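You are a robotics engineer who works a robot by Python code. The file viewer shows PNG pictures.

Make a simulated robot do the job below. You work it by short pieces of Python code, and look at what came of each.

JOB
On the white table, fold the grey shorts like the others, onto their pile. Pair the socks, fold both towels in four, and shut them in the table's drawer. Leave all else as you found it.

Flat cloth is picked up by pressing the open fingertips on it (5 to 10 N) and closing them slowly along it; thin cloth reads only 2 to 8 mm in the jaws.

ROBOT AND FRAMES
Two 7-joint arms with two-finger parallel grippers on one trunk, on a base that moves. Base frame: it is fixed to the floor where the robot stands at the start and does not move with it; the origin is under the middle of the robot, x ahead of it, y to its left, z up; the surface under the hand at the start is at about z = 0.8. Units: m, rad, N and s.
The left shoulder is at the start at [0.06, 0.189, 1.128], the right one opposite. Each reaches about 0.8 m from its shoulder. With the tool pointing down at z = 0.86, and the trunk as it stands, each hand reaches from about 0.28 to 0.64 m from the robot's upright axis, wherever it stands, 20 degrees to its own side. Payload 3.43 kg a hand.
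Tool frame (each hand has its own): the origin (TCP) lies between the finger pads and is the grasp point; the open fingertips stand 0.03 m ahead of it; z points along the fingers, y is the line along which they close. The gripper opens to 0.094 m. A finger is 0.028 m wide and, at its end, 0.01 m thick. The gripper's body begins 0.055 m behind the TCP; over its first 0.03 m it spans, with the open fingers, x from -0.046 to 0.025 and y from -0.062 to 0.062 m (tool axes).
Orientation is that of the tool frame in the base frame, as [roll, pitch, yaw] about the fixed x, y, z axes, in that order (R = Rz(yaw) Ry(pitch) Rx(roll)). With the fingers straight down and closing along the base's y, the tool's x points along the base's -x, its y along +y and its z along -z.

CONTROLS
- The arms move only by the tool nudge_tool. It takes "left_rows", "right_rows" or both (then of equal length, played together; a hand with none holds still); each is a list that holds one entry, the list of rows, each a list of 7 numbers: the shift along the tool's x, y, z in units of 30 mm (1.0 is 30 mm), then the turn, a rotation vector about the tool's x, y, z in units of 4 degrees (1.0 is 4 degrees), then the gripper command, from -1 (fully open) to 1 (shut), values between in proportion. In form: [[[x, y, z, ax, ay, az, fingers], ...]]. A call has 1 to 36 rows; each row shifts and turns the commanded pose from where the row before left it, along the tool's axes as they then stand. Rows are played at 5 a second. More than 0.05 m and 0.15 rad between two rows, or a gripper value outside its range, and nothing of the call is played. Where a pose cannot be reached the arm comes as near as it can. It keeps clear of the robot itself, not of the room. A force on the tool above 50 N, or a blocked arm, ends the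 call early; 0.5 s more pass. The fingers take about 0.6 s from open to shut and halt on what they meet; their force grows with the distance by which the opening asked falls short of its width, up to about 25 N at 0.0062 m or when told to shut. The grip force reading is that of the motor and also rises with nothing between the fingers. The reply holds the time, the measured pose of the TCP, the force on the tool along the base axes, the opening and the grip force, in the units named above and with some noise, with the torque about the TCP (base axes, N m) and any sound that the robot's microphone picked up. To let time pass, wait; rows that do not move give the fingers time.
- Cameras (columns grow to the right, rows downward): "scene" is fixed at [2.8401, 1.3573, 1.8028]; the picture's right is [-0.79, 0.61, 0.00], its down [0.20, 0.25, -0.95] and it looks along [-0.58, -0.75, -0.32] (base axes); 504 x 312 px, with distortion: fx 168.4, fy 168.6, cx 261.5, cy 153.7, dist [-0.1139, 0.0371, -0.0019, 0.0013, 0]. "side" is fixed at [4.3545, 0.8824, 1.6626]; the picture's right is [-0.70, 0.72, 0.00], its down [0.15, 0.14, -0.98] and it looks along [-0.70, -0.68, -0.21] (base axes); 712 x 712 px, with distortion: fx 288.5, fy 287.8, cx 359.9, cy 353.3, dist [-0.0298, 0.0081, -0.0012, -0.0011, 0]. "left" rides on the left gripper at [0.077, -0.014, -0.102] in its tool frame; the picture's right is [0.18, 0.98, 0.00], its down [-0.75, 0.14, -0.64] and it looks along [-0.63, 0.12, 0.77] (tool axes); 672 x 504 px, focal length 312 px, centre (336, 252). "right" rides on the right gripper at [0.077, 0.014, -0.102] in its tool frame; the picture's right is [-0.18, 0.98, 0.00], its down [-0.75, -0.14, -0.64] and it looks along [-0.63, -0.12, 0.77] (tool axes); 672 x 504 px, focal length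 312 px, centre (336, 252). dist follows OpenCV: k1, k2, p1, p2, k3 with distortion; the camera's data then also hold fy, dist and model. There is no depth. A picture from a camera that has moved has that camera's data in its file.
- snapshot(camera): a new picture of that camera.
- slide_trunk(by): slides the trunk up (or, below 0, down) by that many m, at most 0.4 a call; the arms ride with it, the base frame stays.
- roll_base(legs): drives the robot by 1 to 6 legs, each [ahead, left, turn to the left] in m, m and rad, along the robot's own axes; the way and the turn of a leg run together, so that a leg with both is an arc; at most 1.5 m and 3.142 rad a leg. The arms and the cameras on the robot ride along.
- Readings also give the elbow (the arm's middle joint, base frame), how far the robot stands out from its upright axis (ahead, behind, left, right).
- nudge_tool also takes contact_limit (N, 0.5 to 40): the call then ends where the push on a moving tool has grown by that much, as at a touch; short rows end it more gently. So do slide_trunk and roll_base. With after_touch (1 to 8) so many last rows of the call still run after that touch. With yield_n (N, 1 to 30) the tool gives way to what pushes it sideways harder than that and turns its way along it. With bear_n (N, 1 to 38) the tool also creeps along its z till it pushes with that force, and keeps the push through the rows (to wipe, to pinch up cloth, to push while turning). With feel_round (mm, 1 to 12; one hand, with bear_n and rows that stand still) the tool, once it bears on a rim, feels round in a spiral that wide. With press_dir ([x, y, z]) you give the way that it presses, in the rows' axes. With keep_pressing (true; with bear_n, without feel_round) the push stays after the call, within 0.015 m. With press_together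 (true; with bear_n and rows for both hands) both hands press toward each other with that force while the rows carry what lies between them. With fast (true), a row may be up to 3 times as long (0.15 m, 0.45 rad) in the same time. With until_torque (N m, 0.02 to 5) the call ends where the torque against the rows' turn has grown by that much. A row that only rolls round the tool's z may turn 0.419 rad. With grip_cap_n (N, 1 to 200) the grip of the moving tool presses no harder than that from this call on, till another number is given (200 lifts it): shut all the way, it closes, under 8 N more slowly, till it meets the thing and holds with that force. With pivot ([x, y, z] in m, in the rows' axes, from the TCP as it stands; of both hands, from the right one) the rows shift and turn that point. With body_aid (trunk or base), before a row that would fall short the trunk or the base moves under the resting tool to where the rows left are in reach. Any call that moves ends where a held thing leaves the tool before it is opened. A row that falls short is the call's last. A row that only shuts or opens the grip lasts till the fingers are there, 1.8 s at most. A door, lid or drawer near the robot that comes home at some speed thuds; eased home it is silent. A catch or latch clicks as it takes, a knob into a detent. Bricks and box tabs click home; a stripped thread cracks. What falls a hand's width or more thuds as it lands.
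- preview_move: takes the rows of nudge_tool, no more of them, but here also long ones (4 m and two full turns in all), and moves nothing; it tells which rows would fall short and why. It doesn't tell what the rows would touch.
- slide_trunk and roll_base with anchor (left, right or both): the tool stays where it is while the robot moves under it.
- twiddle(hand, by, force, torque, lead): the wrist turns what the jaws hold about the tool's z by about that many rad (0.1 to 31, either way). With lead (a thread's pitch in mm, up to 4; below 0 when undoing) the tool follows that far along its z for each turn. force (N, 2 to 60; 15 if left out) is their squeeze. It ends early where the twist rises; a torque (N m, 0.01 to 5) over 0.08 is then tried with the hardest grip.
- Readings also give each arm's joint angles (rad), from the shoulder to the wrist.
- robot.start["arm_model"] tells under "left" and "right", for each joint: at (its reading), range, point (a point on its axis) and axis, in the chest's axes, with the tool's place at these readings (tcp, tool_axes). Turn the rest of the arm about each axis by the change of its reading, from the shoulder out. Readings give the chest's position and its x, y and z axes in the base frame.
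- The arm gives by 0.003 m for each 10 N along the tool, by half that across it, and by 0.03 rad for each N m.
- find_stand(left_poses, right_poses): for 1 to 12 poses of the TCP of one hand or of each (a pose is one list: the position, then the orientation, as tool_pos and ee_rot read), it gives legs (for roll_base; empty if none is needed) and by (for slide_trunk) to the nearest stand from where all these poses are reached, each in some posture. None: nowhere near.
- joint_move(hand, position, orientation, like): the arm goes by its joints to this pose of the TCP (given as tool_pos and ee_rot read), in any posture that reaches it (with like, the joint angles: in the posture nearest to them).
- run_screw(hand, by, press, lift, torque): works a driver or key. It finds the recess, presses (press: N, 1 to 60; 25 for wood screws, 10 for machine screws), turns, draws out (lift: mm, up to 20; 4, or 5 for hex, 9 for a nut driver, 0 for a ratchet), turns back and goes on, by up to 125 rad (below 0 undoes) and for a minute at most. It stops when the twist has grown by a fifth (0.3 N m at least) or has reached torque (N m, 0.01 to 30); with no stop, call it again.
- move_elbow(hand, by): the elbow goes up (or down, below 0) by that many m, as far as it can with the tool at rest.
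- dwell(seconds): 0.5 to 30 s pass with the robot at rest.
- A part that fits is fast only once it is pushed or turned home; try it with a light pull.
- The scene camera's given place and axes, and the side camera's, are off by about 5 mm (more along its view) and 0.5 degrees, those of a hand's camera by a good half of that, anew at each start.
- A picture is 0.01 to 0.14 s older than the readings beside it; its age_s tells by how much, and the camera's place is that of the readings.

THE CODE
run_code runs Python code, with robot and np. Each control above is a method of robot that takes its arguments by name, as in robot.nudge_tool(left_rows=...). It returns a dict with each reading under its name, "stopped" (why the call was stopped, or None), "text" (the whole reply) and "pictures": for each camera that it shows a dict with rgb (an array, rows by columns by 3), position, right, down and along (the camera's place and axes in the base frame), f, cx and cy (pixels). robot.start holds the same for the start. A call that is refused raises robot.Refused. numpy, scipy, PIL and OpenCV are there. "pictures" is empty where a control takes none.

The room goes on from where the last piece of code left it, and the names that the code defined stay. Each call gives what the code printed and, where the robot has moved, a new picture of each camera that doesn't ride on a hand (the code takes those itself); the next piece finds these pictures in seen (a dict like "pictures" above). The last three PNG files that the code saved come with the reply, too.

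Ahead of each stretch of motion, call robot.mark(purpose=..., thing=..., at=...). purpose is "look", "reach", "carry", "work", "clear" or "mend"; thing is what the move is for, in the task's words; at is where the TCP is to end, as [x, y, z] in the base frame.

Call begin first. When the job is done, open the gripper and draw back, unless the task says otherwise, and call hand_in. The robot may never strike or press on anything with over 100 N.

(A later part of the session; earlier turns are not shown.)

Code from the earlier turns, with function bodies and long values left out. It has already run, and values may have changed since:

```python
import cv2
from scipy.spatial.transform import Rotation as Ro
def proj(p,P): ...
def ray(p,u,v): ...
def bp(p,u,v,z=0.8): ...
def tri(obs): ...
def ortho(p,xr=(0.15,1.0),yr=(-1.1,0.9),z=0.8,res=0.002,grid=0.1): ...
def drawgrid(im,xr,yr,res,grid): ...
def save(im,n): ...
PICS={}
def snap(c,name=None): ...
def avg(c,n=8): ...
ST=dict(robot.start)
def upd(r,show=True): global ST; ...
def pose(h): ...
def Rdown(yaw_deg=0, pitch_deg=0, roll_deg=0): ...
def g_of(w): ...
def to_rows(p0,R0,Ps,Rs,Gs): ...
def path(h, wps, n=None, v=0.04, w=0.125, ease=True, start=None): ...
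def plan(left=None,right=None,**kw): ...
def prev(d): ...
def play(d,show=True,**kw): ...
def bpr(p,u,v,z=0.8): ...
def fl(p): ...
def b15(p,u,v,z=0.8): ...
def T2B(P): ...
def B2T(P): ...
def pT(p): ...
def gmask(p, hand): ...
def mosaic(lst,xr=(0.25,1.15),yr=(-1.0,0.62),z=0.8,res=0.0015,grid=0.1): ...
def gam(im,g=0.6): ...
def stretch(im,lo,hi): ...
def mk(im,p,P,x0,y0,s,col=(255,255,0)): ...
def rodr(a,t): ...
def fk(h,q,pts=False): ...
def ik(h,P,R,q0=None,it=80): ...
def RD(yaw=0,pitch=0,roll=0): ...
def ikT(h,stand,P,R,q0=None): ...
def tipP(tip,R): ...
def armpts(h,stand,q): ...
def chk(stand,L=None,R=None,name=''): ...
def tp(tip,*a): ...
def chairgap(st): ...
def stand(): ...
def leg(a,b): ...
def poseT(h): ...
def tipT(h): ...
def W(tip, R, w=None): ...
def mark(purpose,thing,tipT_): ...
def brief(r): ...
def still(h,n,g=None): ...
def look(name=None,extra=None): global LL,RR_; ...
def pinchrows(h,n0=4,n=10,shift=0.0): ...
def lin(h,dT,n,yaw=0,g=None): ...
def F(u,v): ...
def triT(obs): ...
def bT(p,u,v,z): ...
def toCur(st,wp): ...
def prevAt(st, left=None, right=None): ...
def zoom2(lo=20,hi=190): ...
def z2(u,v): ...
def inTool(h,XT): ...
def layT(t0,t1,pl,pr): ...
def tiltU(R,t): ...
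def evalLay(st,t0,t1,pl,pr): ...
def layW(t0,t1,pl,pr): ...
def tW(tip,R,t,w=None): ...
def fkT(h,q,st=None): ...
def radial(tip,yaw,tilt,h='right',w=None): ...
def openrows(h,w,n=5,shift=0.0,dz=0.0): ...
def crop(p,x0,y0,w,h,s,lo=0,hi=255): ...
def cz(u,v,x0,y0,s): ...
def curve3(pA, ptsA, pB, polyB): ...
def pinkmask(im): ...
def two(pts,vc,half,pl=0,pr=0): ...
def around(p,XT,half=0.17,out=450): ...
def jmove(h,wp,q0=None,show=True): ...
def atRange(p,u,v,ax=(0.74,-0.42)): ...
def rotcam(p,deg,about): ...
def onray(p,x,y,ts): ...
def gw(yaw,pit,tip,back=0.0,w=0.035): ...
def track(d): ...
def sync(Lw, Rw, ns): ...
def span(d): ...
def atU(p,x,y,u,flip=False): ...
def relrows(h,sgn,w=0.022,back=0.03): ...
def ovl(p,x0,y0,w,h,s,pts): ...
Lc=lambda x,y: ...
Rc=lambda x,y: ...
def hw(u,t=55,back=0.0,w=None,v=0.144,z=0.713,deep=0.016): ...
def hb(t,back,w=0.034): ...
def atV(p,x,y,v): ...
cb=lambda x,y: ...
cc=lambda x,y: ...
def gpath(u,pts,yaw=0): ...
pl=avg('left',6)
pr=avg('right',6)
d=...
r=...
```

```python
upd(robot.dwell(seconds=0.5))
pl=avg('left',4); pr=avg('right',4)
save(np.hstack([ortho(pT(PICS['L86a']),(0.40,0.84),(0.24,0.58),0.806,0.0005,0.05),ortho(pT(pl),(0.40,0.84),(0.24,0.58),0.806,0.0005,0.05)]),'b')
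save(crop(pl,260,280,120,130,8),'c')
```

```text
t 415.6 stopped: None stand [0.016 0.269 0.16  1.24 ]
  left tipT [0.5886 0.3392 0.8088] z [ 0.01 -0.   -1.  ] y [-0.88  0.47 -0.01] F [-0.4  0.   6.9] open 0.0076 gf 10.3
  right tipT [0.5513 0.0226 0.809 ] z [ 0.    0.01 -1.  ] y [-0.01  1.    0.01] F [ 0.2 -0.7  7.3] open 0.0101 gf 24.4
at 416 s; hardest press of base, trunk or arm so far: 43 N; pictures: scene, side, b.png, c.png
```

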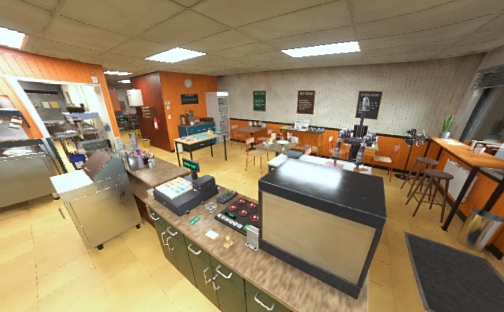

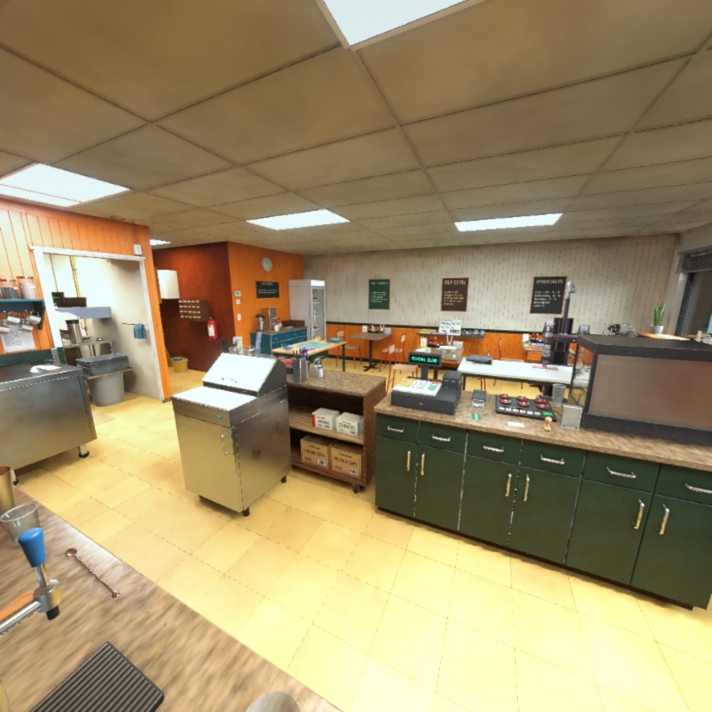

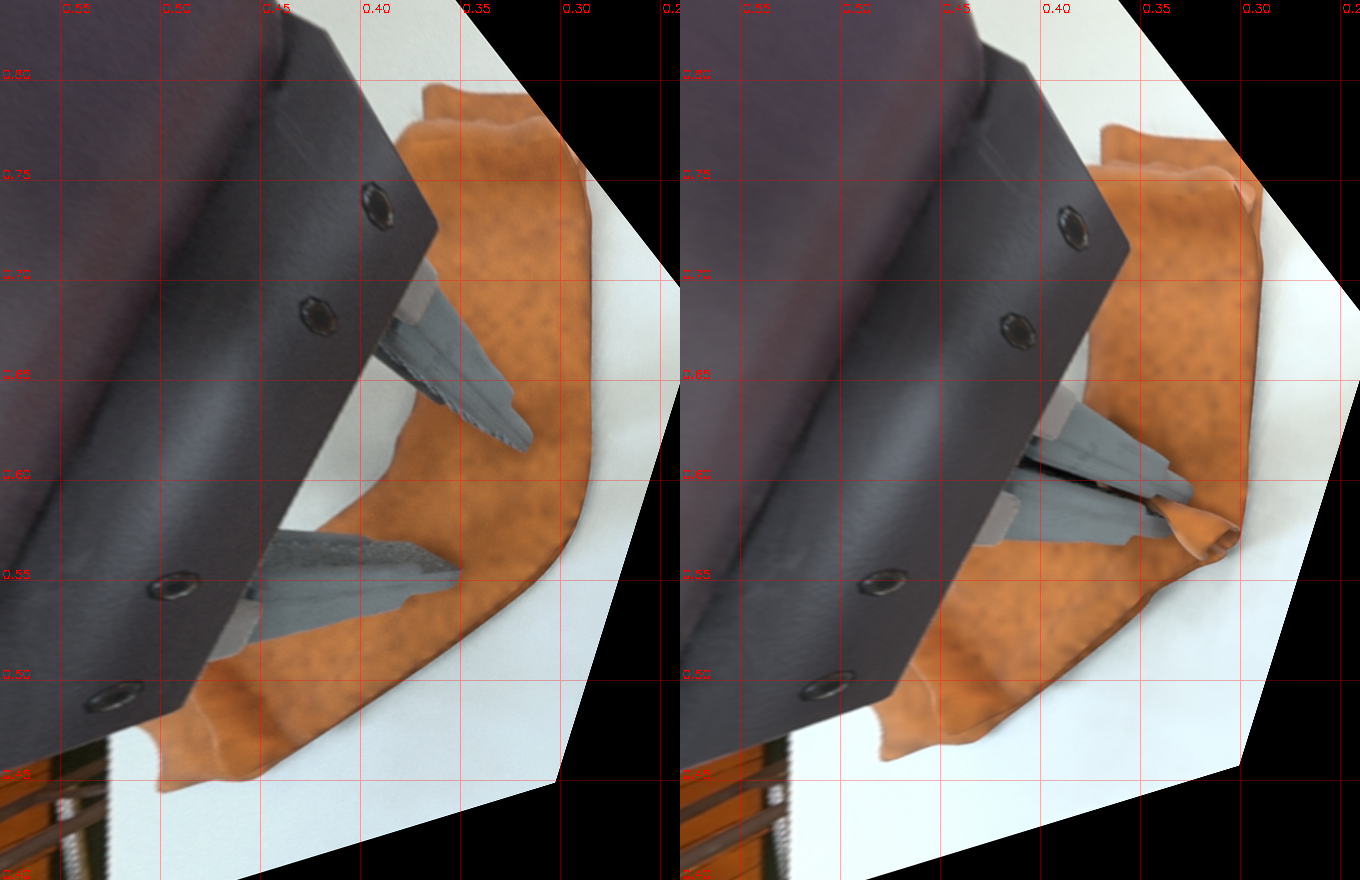

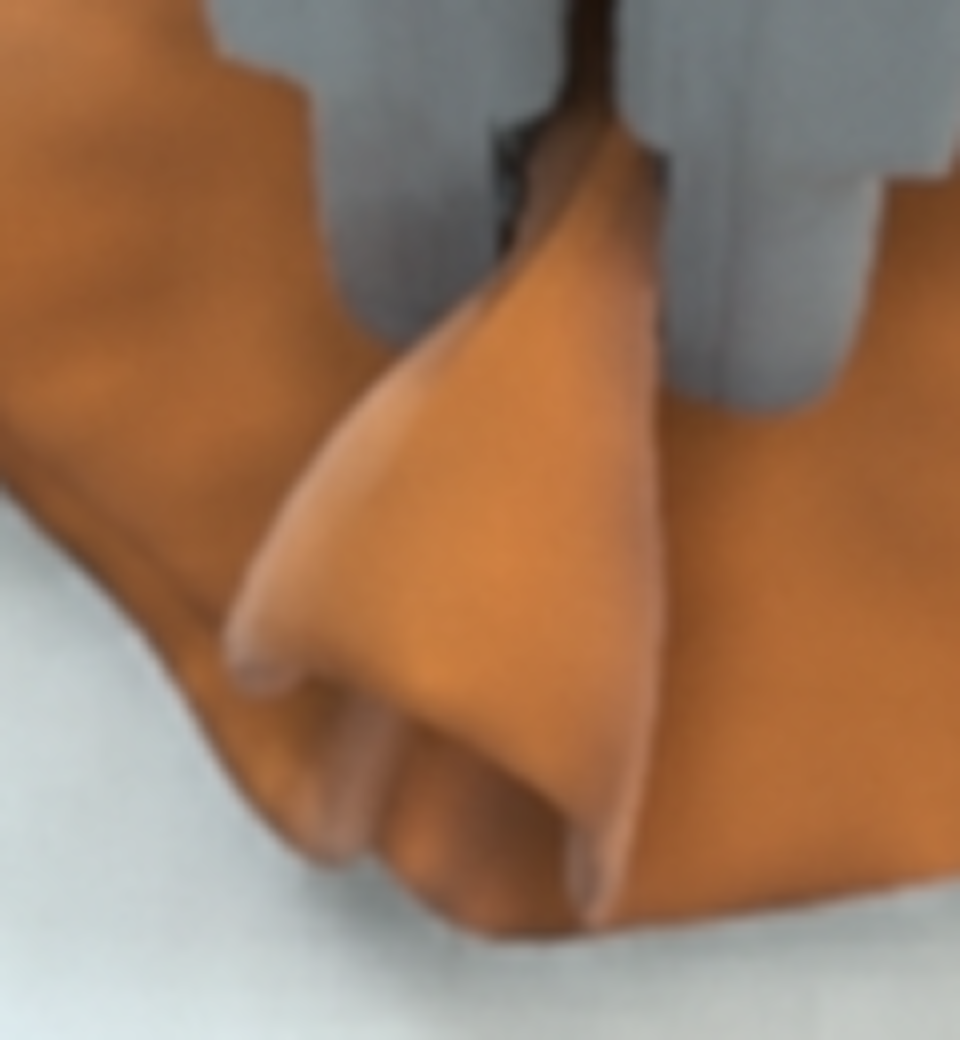

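```python
d=plan(left=[W([0.587,0.339,0.93],RD(62,0)),W([0.575,0.342,1.005],RD(62,0)),W([0.53,0.36,1.045],RD(62,0))],right=[W([0.551,0.022,0.90],RD(1,0)),W([0.549,0.022,0.965],RD(1,0)),W([0.51,0.022,1.0],RD(0,0))],v=0.018); r=prev(d)
if 'every row' in r['text']:
    mark('work','pink towel and socks',[0.51,0.022,1.0])
    play(d); print(ST['left_joint angles'],ST['right_joint angles'])
    look('87')
    ps=avg('side',4); pc=avg('scene',4)
    save(np.hstack([cv2.resize(ps['rgb'][320:400,510:590],None,fx=10,fy=10,interpolation=cv2.INTER_CUBIC),cv2.resize(pc['rgb'][125:189,315:379],None,fx=12.5,fy=12.5,interpolation=cv2.INTER_CUBIC)]),'c')
```

```text
16 rows; every row is in reach
t 419.4 stopped: None stand [0.017 0.269 0.16  1.24 ]
  left tipT [0.5302 0.3596 1.0417] z [ 0.  0. -1.] y [-0.88  0.47 -0.  ] F [ 0.2  0.2 -0.3] open 0.0075 gf 10.2
  right tipT [0.51   0.0228 0.9979] z [-0.01 -0.   -1.  ] y [ 0.  1. -0.] F [ 0.3 -0.5 -0.5] open 0.0096 gf 22.1
[-0.218, 0.799, -0.056, 1.607, -0.005, 0.787, 1.302] [0.134, 0.721, 0.166, 1.621, -0.005, 0.637, -0.126]
at 421 s; hardest press of base, trunk or arm so far: 43 N; pictures: scene, side, a.png, c.png
```

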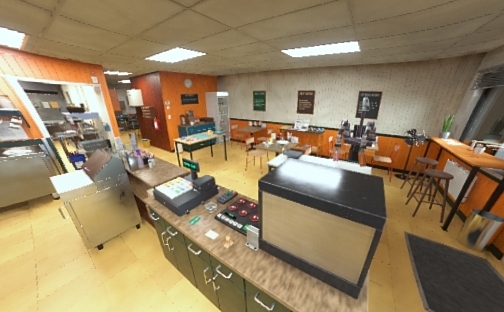

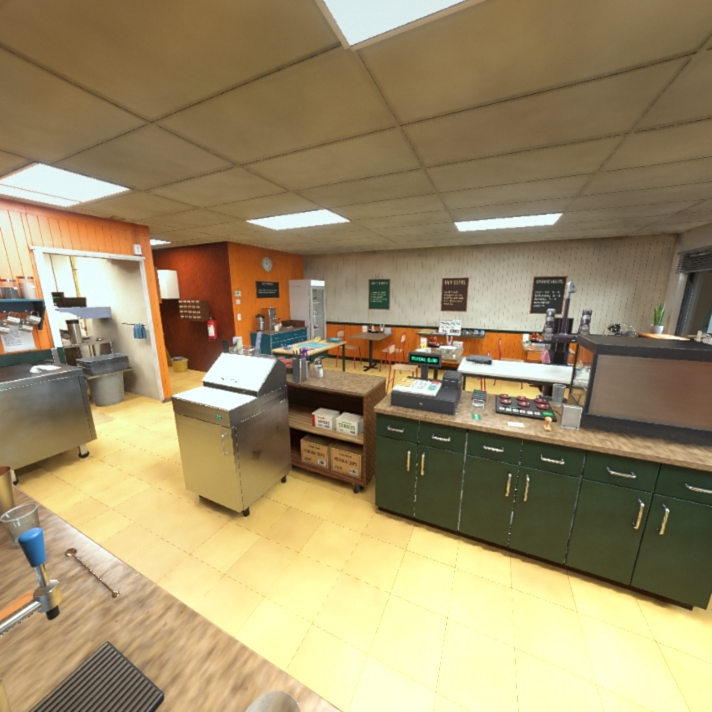

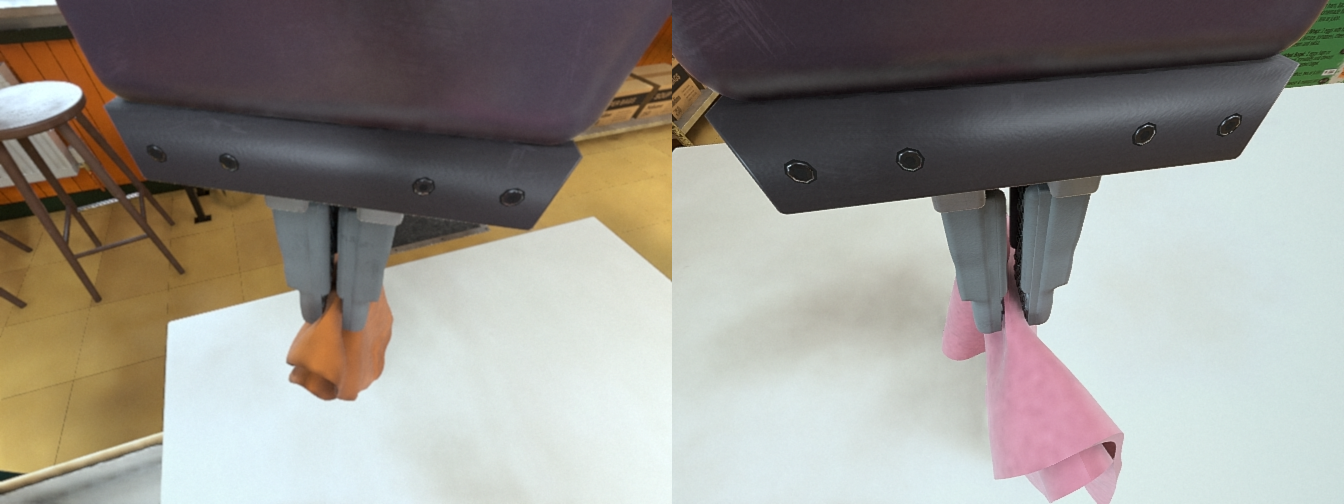

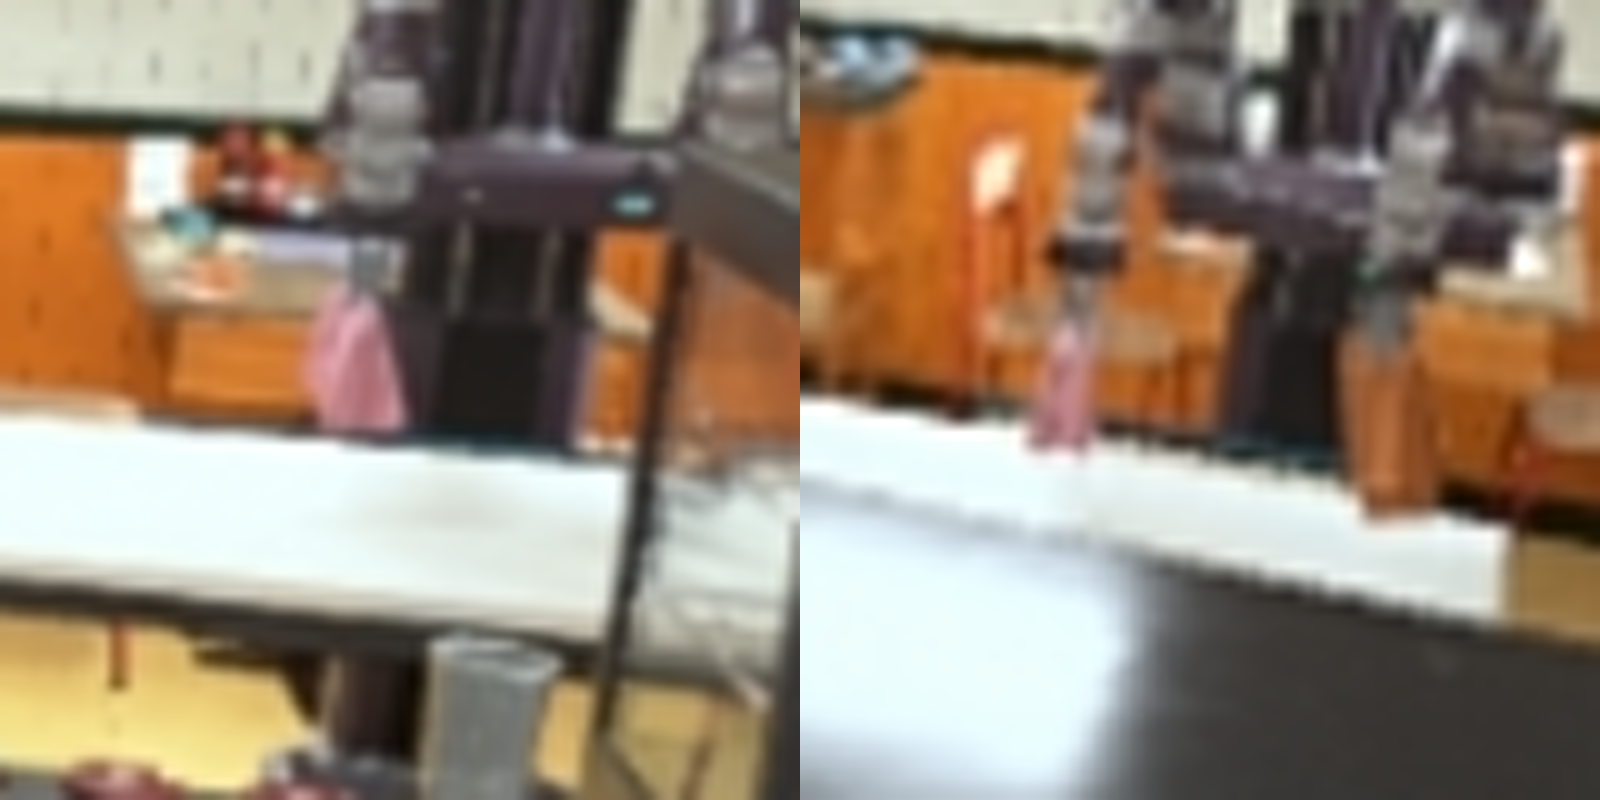

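```python
PP=[(0.48,0.94,0),(0.475,0.845,5),(0.38,0.82,20),(0.30,0.765,33),(0.258,0.712,40),(0.243,0.682,42)]
for st in((-0.13,0.305,0,1.24),(-0.13,0.33,0,1.24),(-0.13,0.305,0,1.18),(-0.10,0.30,0,1.24)):
    prevAt(st,None,gpath(0.255,PP))
SP=[(-0.06,0.93,0),(-0.04,0.885,-4),(0.04,0.83,-18),(0.11,0.76,-32),(0.14,0.70,-40)]
for st in((-0.15,0.0,0,1.24),(-0.15,0.0,0,1.18),(-0.2,-0.04,0,1.18),(-0.2,-0.04,0,1.24)):
    for yaw in(0,25):
        prevAt(st,[W([0.255,v,z],Ro.from_euler('x',ro,degrees=True)*RD(yaw)) for v,z,ro in SP],None)
```

```text
(-0.13, 0.305, 0, 1.24) every row is in reach
(-0.13, 0.33, 0, 1.24) every row is in reach
(-0.13, 0.305, 0, 1.18) every row is in reach
(-0.1, 0.3, 0, 1.24) every row is in reach
(-0.15, 0.0, 0, 1.24) every row is in reach
(-0.15, 0.0, 0, 1.24) every row is in reach
(-0.15, 0.0, 0, 1.18) every row is in reach
(-0.15, 0.0, 0, 1.18) every row is in reach
(-0.2, -0.04, 0, 1.18) every row is in reach
(-0.2, -0.04, 0, 1.18) every row is in reach
(-0.2, -0.04, 0, 1.24) every row is in reach
(-0.2, -0.04, 0, 1.24) every row is in reach
at 422 s; hardest press of base, trunk or arm so far: 43 N; pictures: scene, side
```

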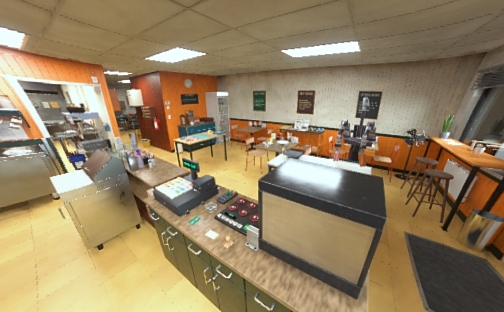

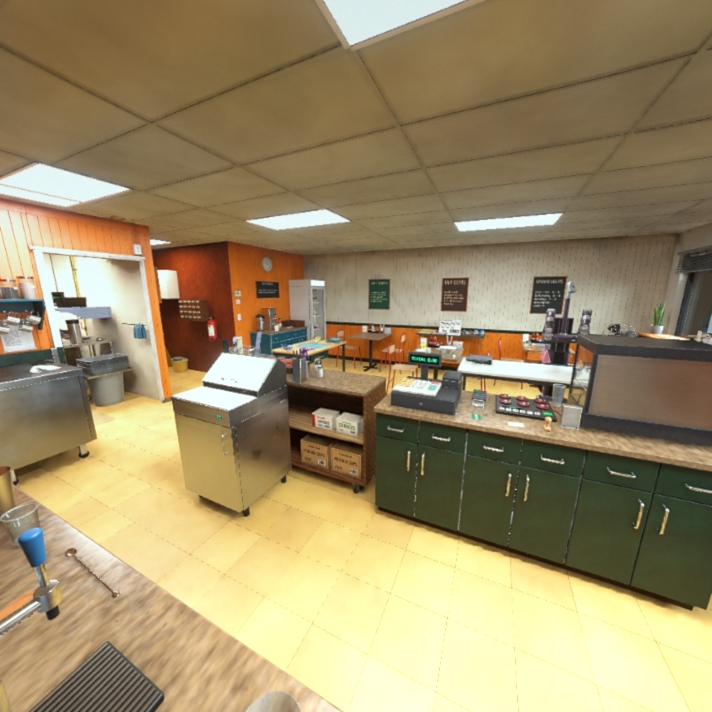

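```python
mark('carry','pink towel',[0.255,0.243,0.682])
upd(robot.roll_base(legs=[leg(stand(),(-0.125,0.305,0))]),False)
Lw=[W([0.33,0.58,1.045],RD(45)),W([0.25,0.72,1.04],RD(25)),W([0.25,0.721,1.04],RD(25))]
Rw=[W([0.29,0.25,0.99],RD(0)),W([0.255,0.47,0.95],RD(0)),W([0.255,0.48,0.85],RD(0,0,4))]
d=sync(Lw,Rw,[8,9,6]); print(span(d).round(2)); r=prev(d)
if 'every row' in r['text']:
    play(d); look('88')
```

```text
[0.34 0.34 0.35 0.35 0.35 0.35 0.34 0.34 0.33 0.33 0.32 0.3  0.29 0.28
 0.28 0.27 0.27 0.27 0.27 0.27 0.28 0.29 0.3  0.31]
24 rows; every row is in reach
t 429.9 stopped: None stand [-0.126  0.308  0.026  1.24 ]
  left tipT [0.2491 0.7201 1.0406] z [-0. -0. -1.] y [-0.43  0.9  -0.  ] F [ 0.3 -0.  -0.2] open 0.0074 gf 9.6
  right tipT [0.2544 0.4801 0.8501] z [ 0.    0.06 -1.  ] y [0.   1.   0.06] F [ 0.6 -0.5 -0.2] open 0.0096 gf 22.2
at 430 s; hardest press of base, trunk or arm so far: 43 N; pictures: scene, side, a.png
```

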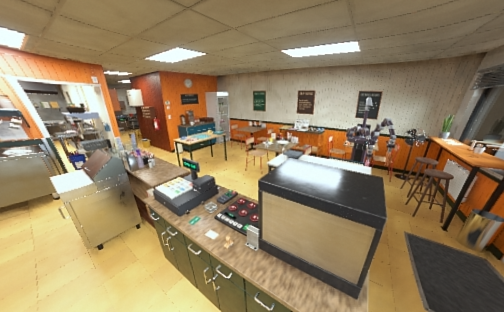

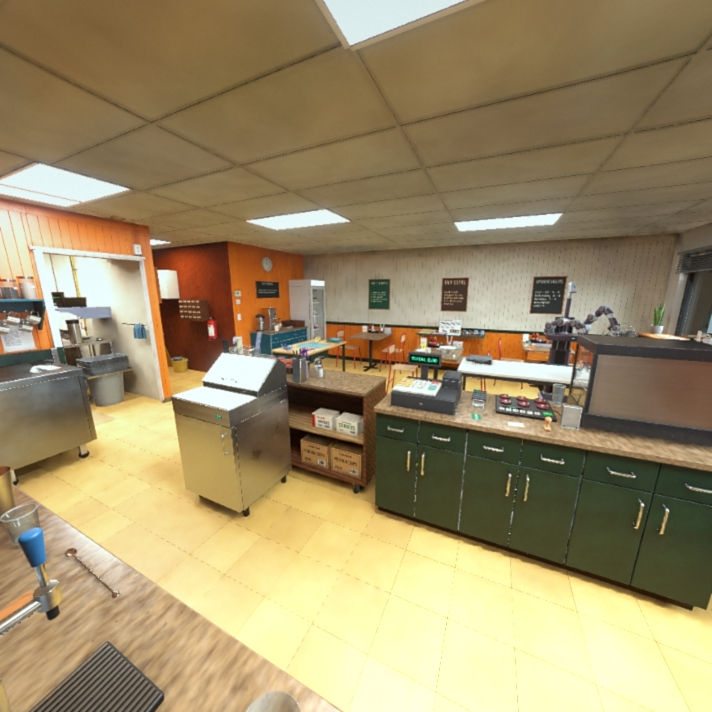

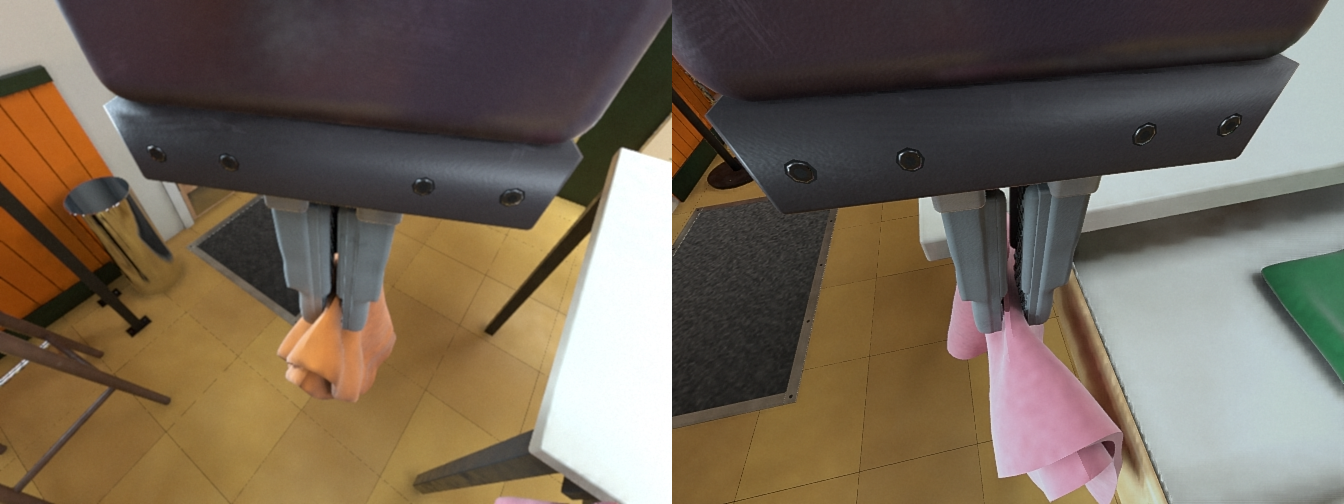

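```python
print('wall',bT(RR_,415,305,0.74),bT(RR_,490,490,0.74),'green fold',bT(RR_,590,272,0.683),bT(RR_,670,375,0.683))
d=plan(right=gpath(0.254,[(0.38,0.82,20),(0.305,0.768,33),(0.262,0.718,40),(0.25,0.703,41)]),v=0.016,w=0.08); r=prev(d)
if 'every row' in r['text']:
    play(d); look('89')
```

```text
wall [0.2993 0.4087 0.74  ] [0.1701 0.4084 0.74  ] green fold [0.325  0.1902 0.683 ] [0.2134 0.1988 0.683 ]
20 rows; every row is in reach
t 434.8 stopped: None stand [-0.126  0.307  0.026  1.238]
  left tipT [0.25   0.7197 1.0404] z [-0. -0. -1.] y [-0.43  0.9  -0.  ] F [ 0.5 -0.4 -0.6] open 0.0074 gf 9.7
  right tipT [0.2551 0.2494 0.702 ] z [-0.    0.66 -0.75] y [-0.    0.75  0.66] F [-0.2 -0.5 -0.4] open 0.009 gf 20.8
at 435 s; hardest press of base, trunk or arm so far: 43 N; pictures: scene, side, a.png
```

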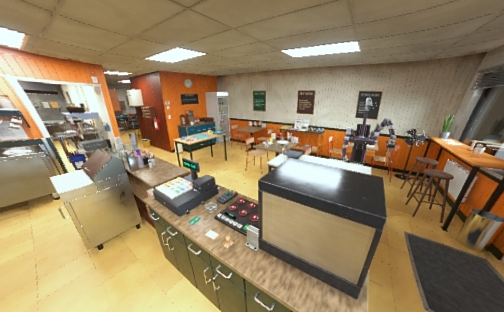

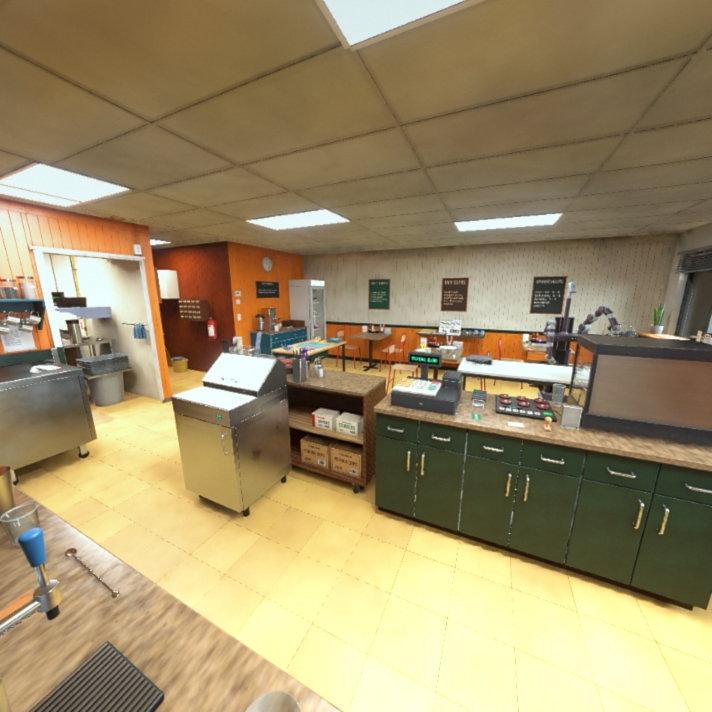

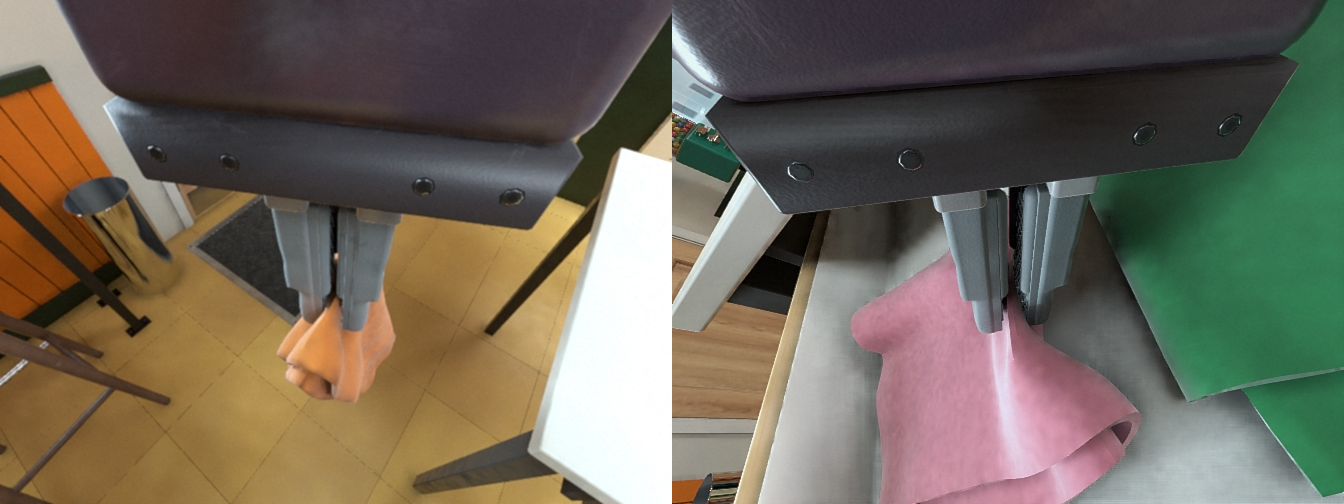

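```python
rows=lin('right',[0,-0.012,-0.023],6); r=prev({'right':rows})
r=play({'right':rows},contact_limit=3)
look('90')
save(crop(RR_,150,220,350,284,4,0,220),'b')
```

```text
6 rows; every row is in reach
t 436.7 stopped: stopped in row 6 (right hand): the force on the tool changed by as much as was asked; the commanded pose now lies on the row's line, as far along as the tool got stand [-0.126  0.307  0.026  1.238]
  left tipT [0.25   0.7198 1.0403] z [-0. -0. -1.] y [-0.43  0.9  -0.  ] F [ 0.5 -0.2 -0.5] open 0.0074 gf 9.4
  right tipT [0.2553 0.2397 0.6832] z [-0.    0.66 -0.75] y [-0.    0.75  0.66] F [-0.4 -0.9  2.2] open 0.009 gf 20.6
at 437 s; hardest press of base, trunk or arm so far: 43 N; pictures: scene, side, a.png, b.png
```

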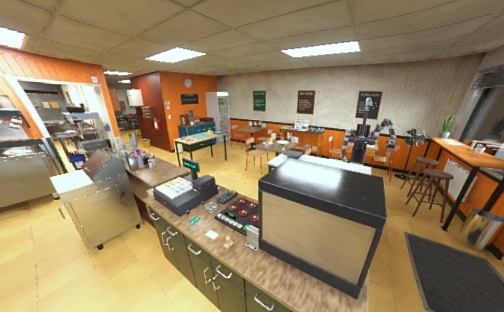

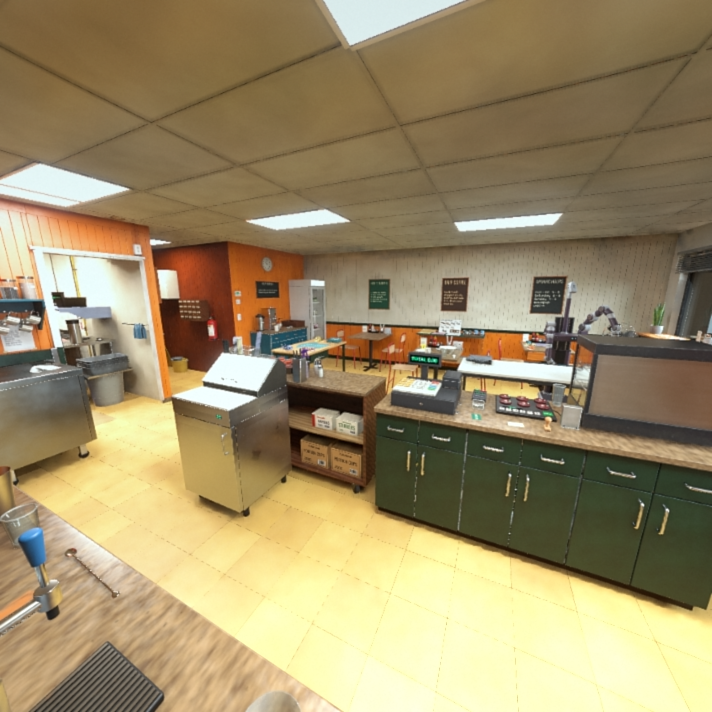

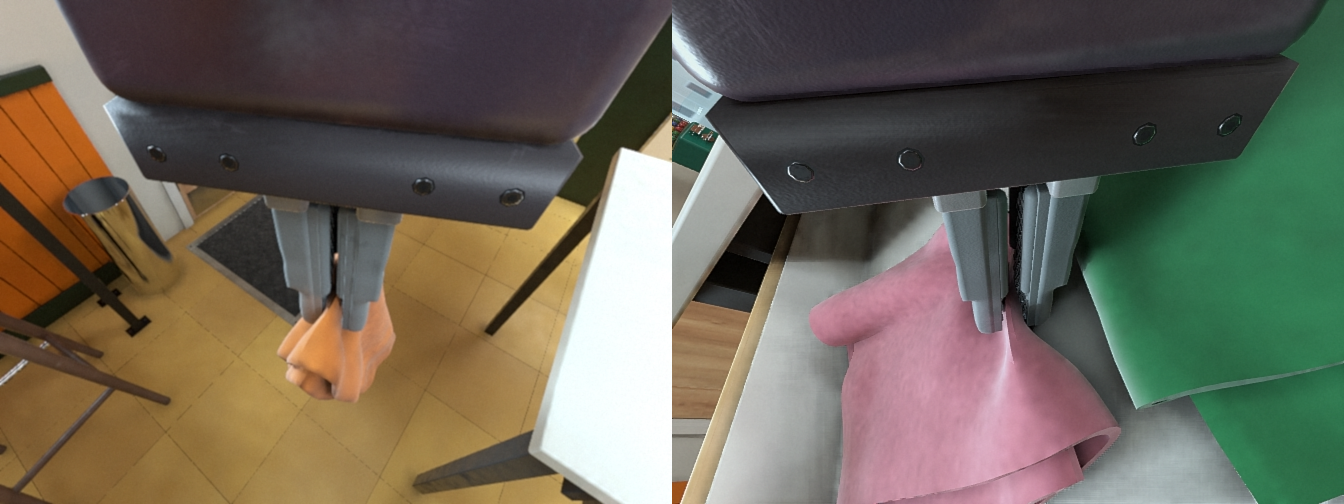

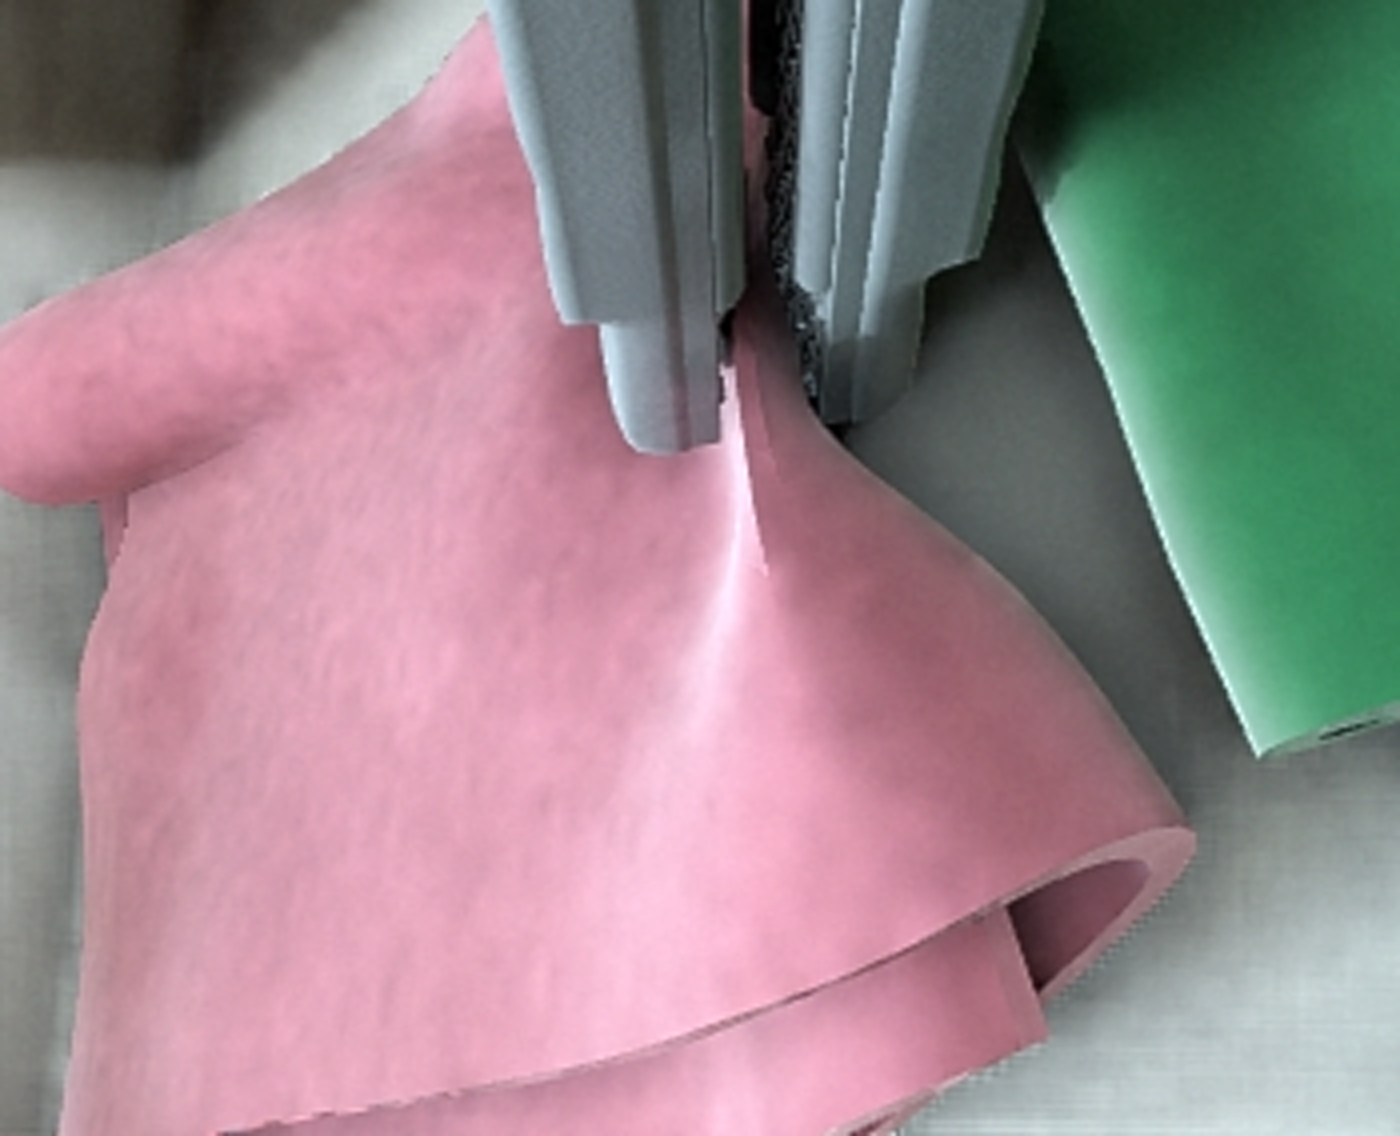

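```python
mark('clear','pink towel',[0.245,0.27,0.80])
rows=openrows('right',0.03,4,0.012)+[[0,0,-0.5,0,0,0,g_of(0.03)]]*2
r=prev({'right':rows})
play({'right':rows},False); look('91a')
d=plan(right=[W([0.245,0.255,0.765],RD(0,0,25),0.04),W([0.225,0.28,0.82],RD(0,0,8),0.05)],v=0.035,w=0.1); r=prev(d)
if 'every row' in r['text']: play(d)
print(ST['right_joint angles'])
look('91')
save(fl(PICS['R91a']),'b')
```

```text
7 rows; every row is in reach
7 rows; every row is in reach
t 440.4 stopped: None stand [-0.126  0.307  0.026  1.238]
  left tipT [0.2498 0.72   1.0403] z [-0. -0. -1.] y [-0.43  0.9  -0.  ] F [ 0.  -0.5 -0.2] open 0.0074 gf 10.0
  right tipT [0.2251 0.2799 0.8204] z [ 0.01  0.14 -0.99] y [-0.    0.99  0.14] F [ 0.1 -0.4 -0.1] open 0.0485 gf 0.0
[-0.417, 0.632, 1.03, 1.354, 1.127, 0.14, -0.703]
at 440 s; hardest press of base, trunk or arm so far: 43 N; pictures: scene, side, a.png, b.png
```

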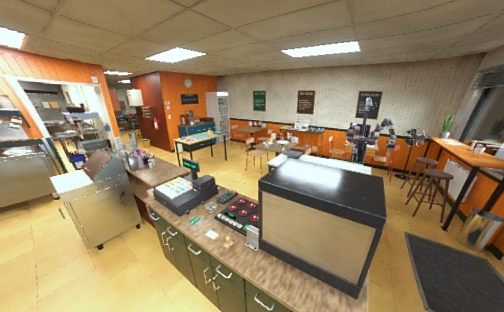

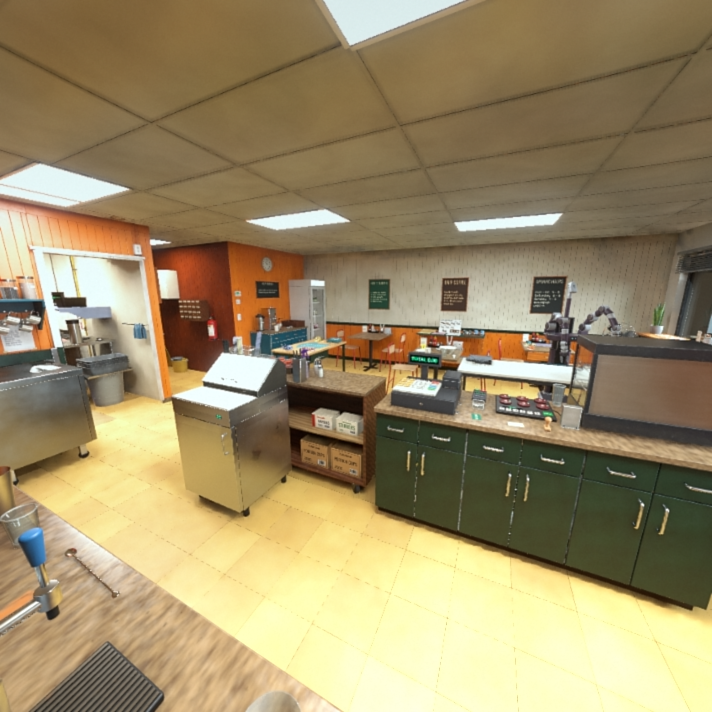

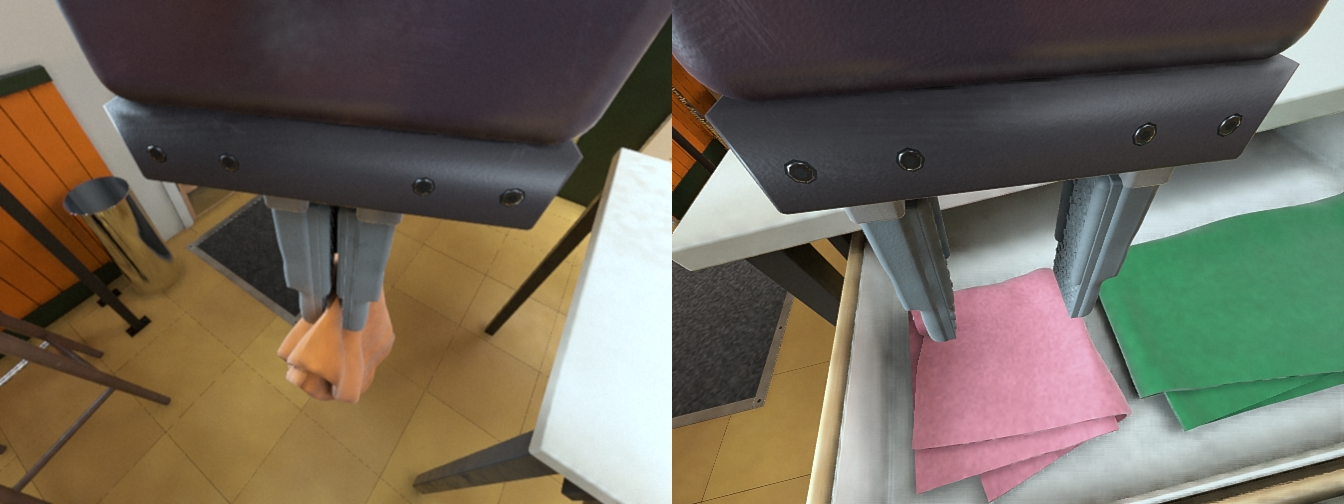

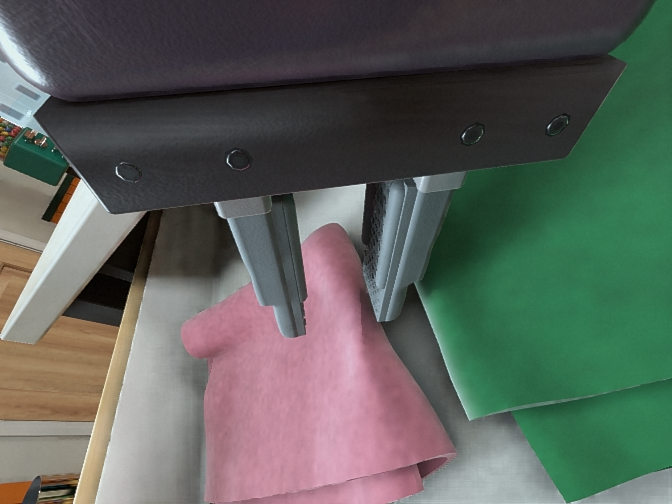

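```python
pr=avg('right',6); PICS['R91b']=pr
save(ortho(pT(pr),(0.12,0.40),(0.14,0.44),0.675,0.00025,0.05),'b')
save(crop(pr,220,250,260,254,5,0,220),'c')
```

```text
at 440 s; hardest press of base, trunk or arm so far: 43 N; pictures: b.png, c.png
```

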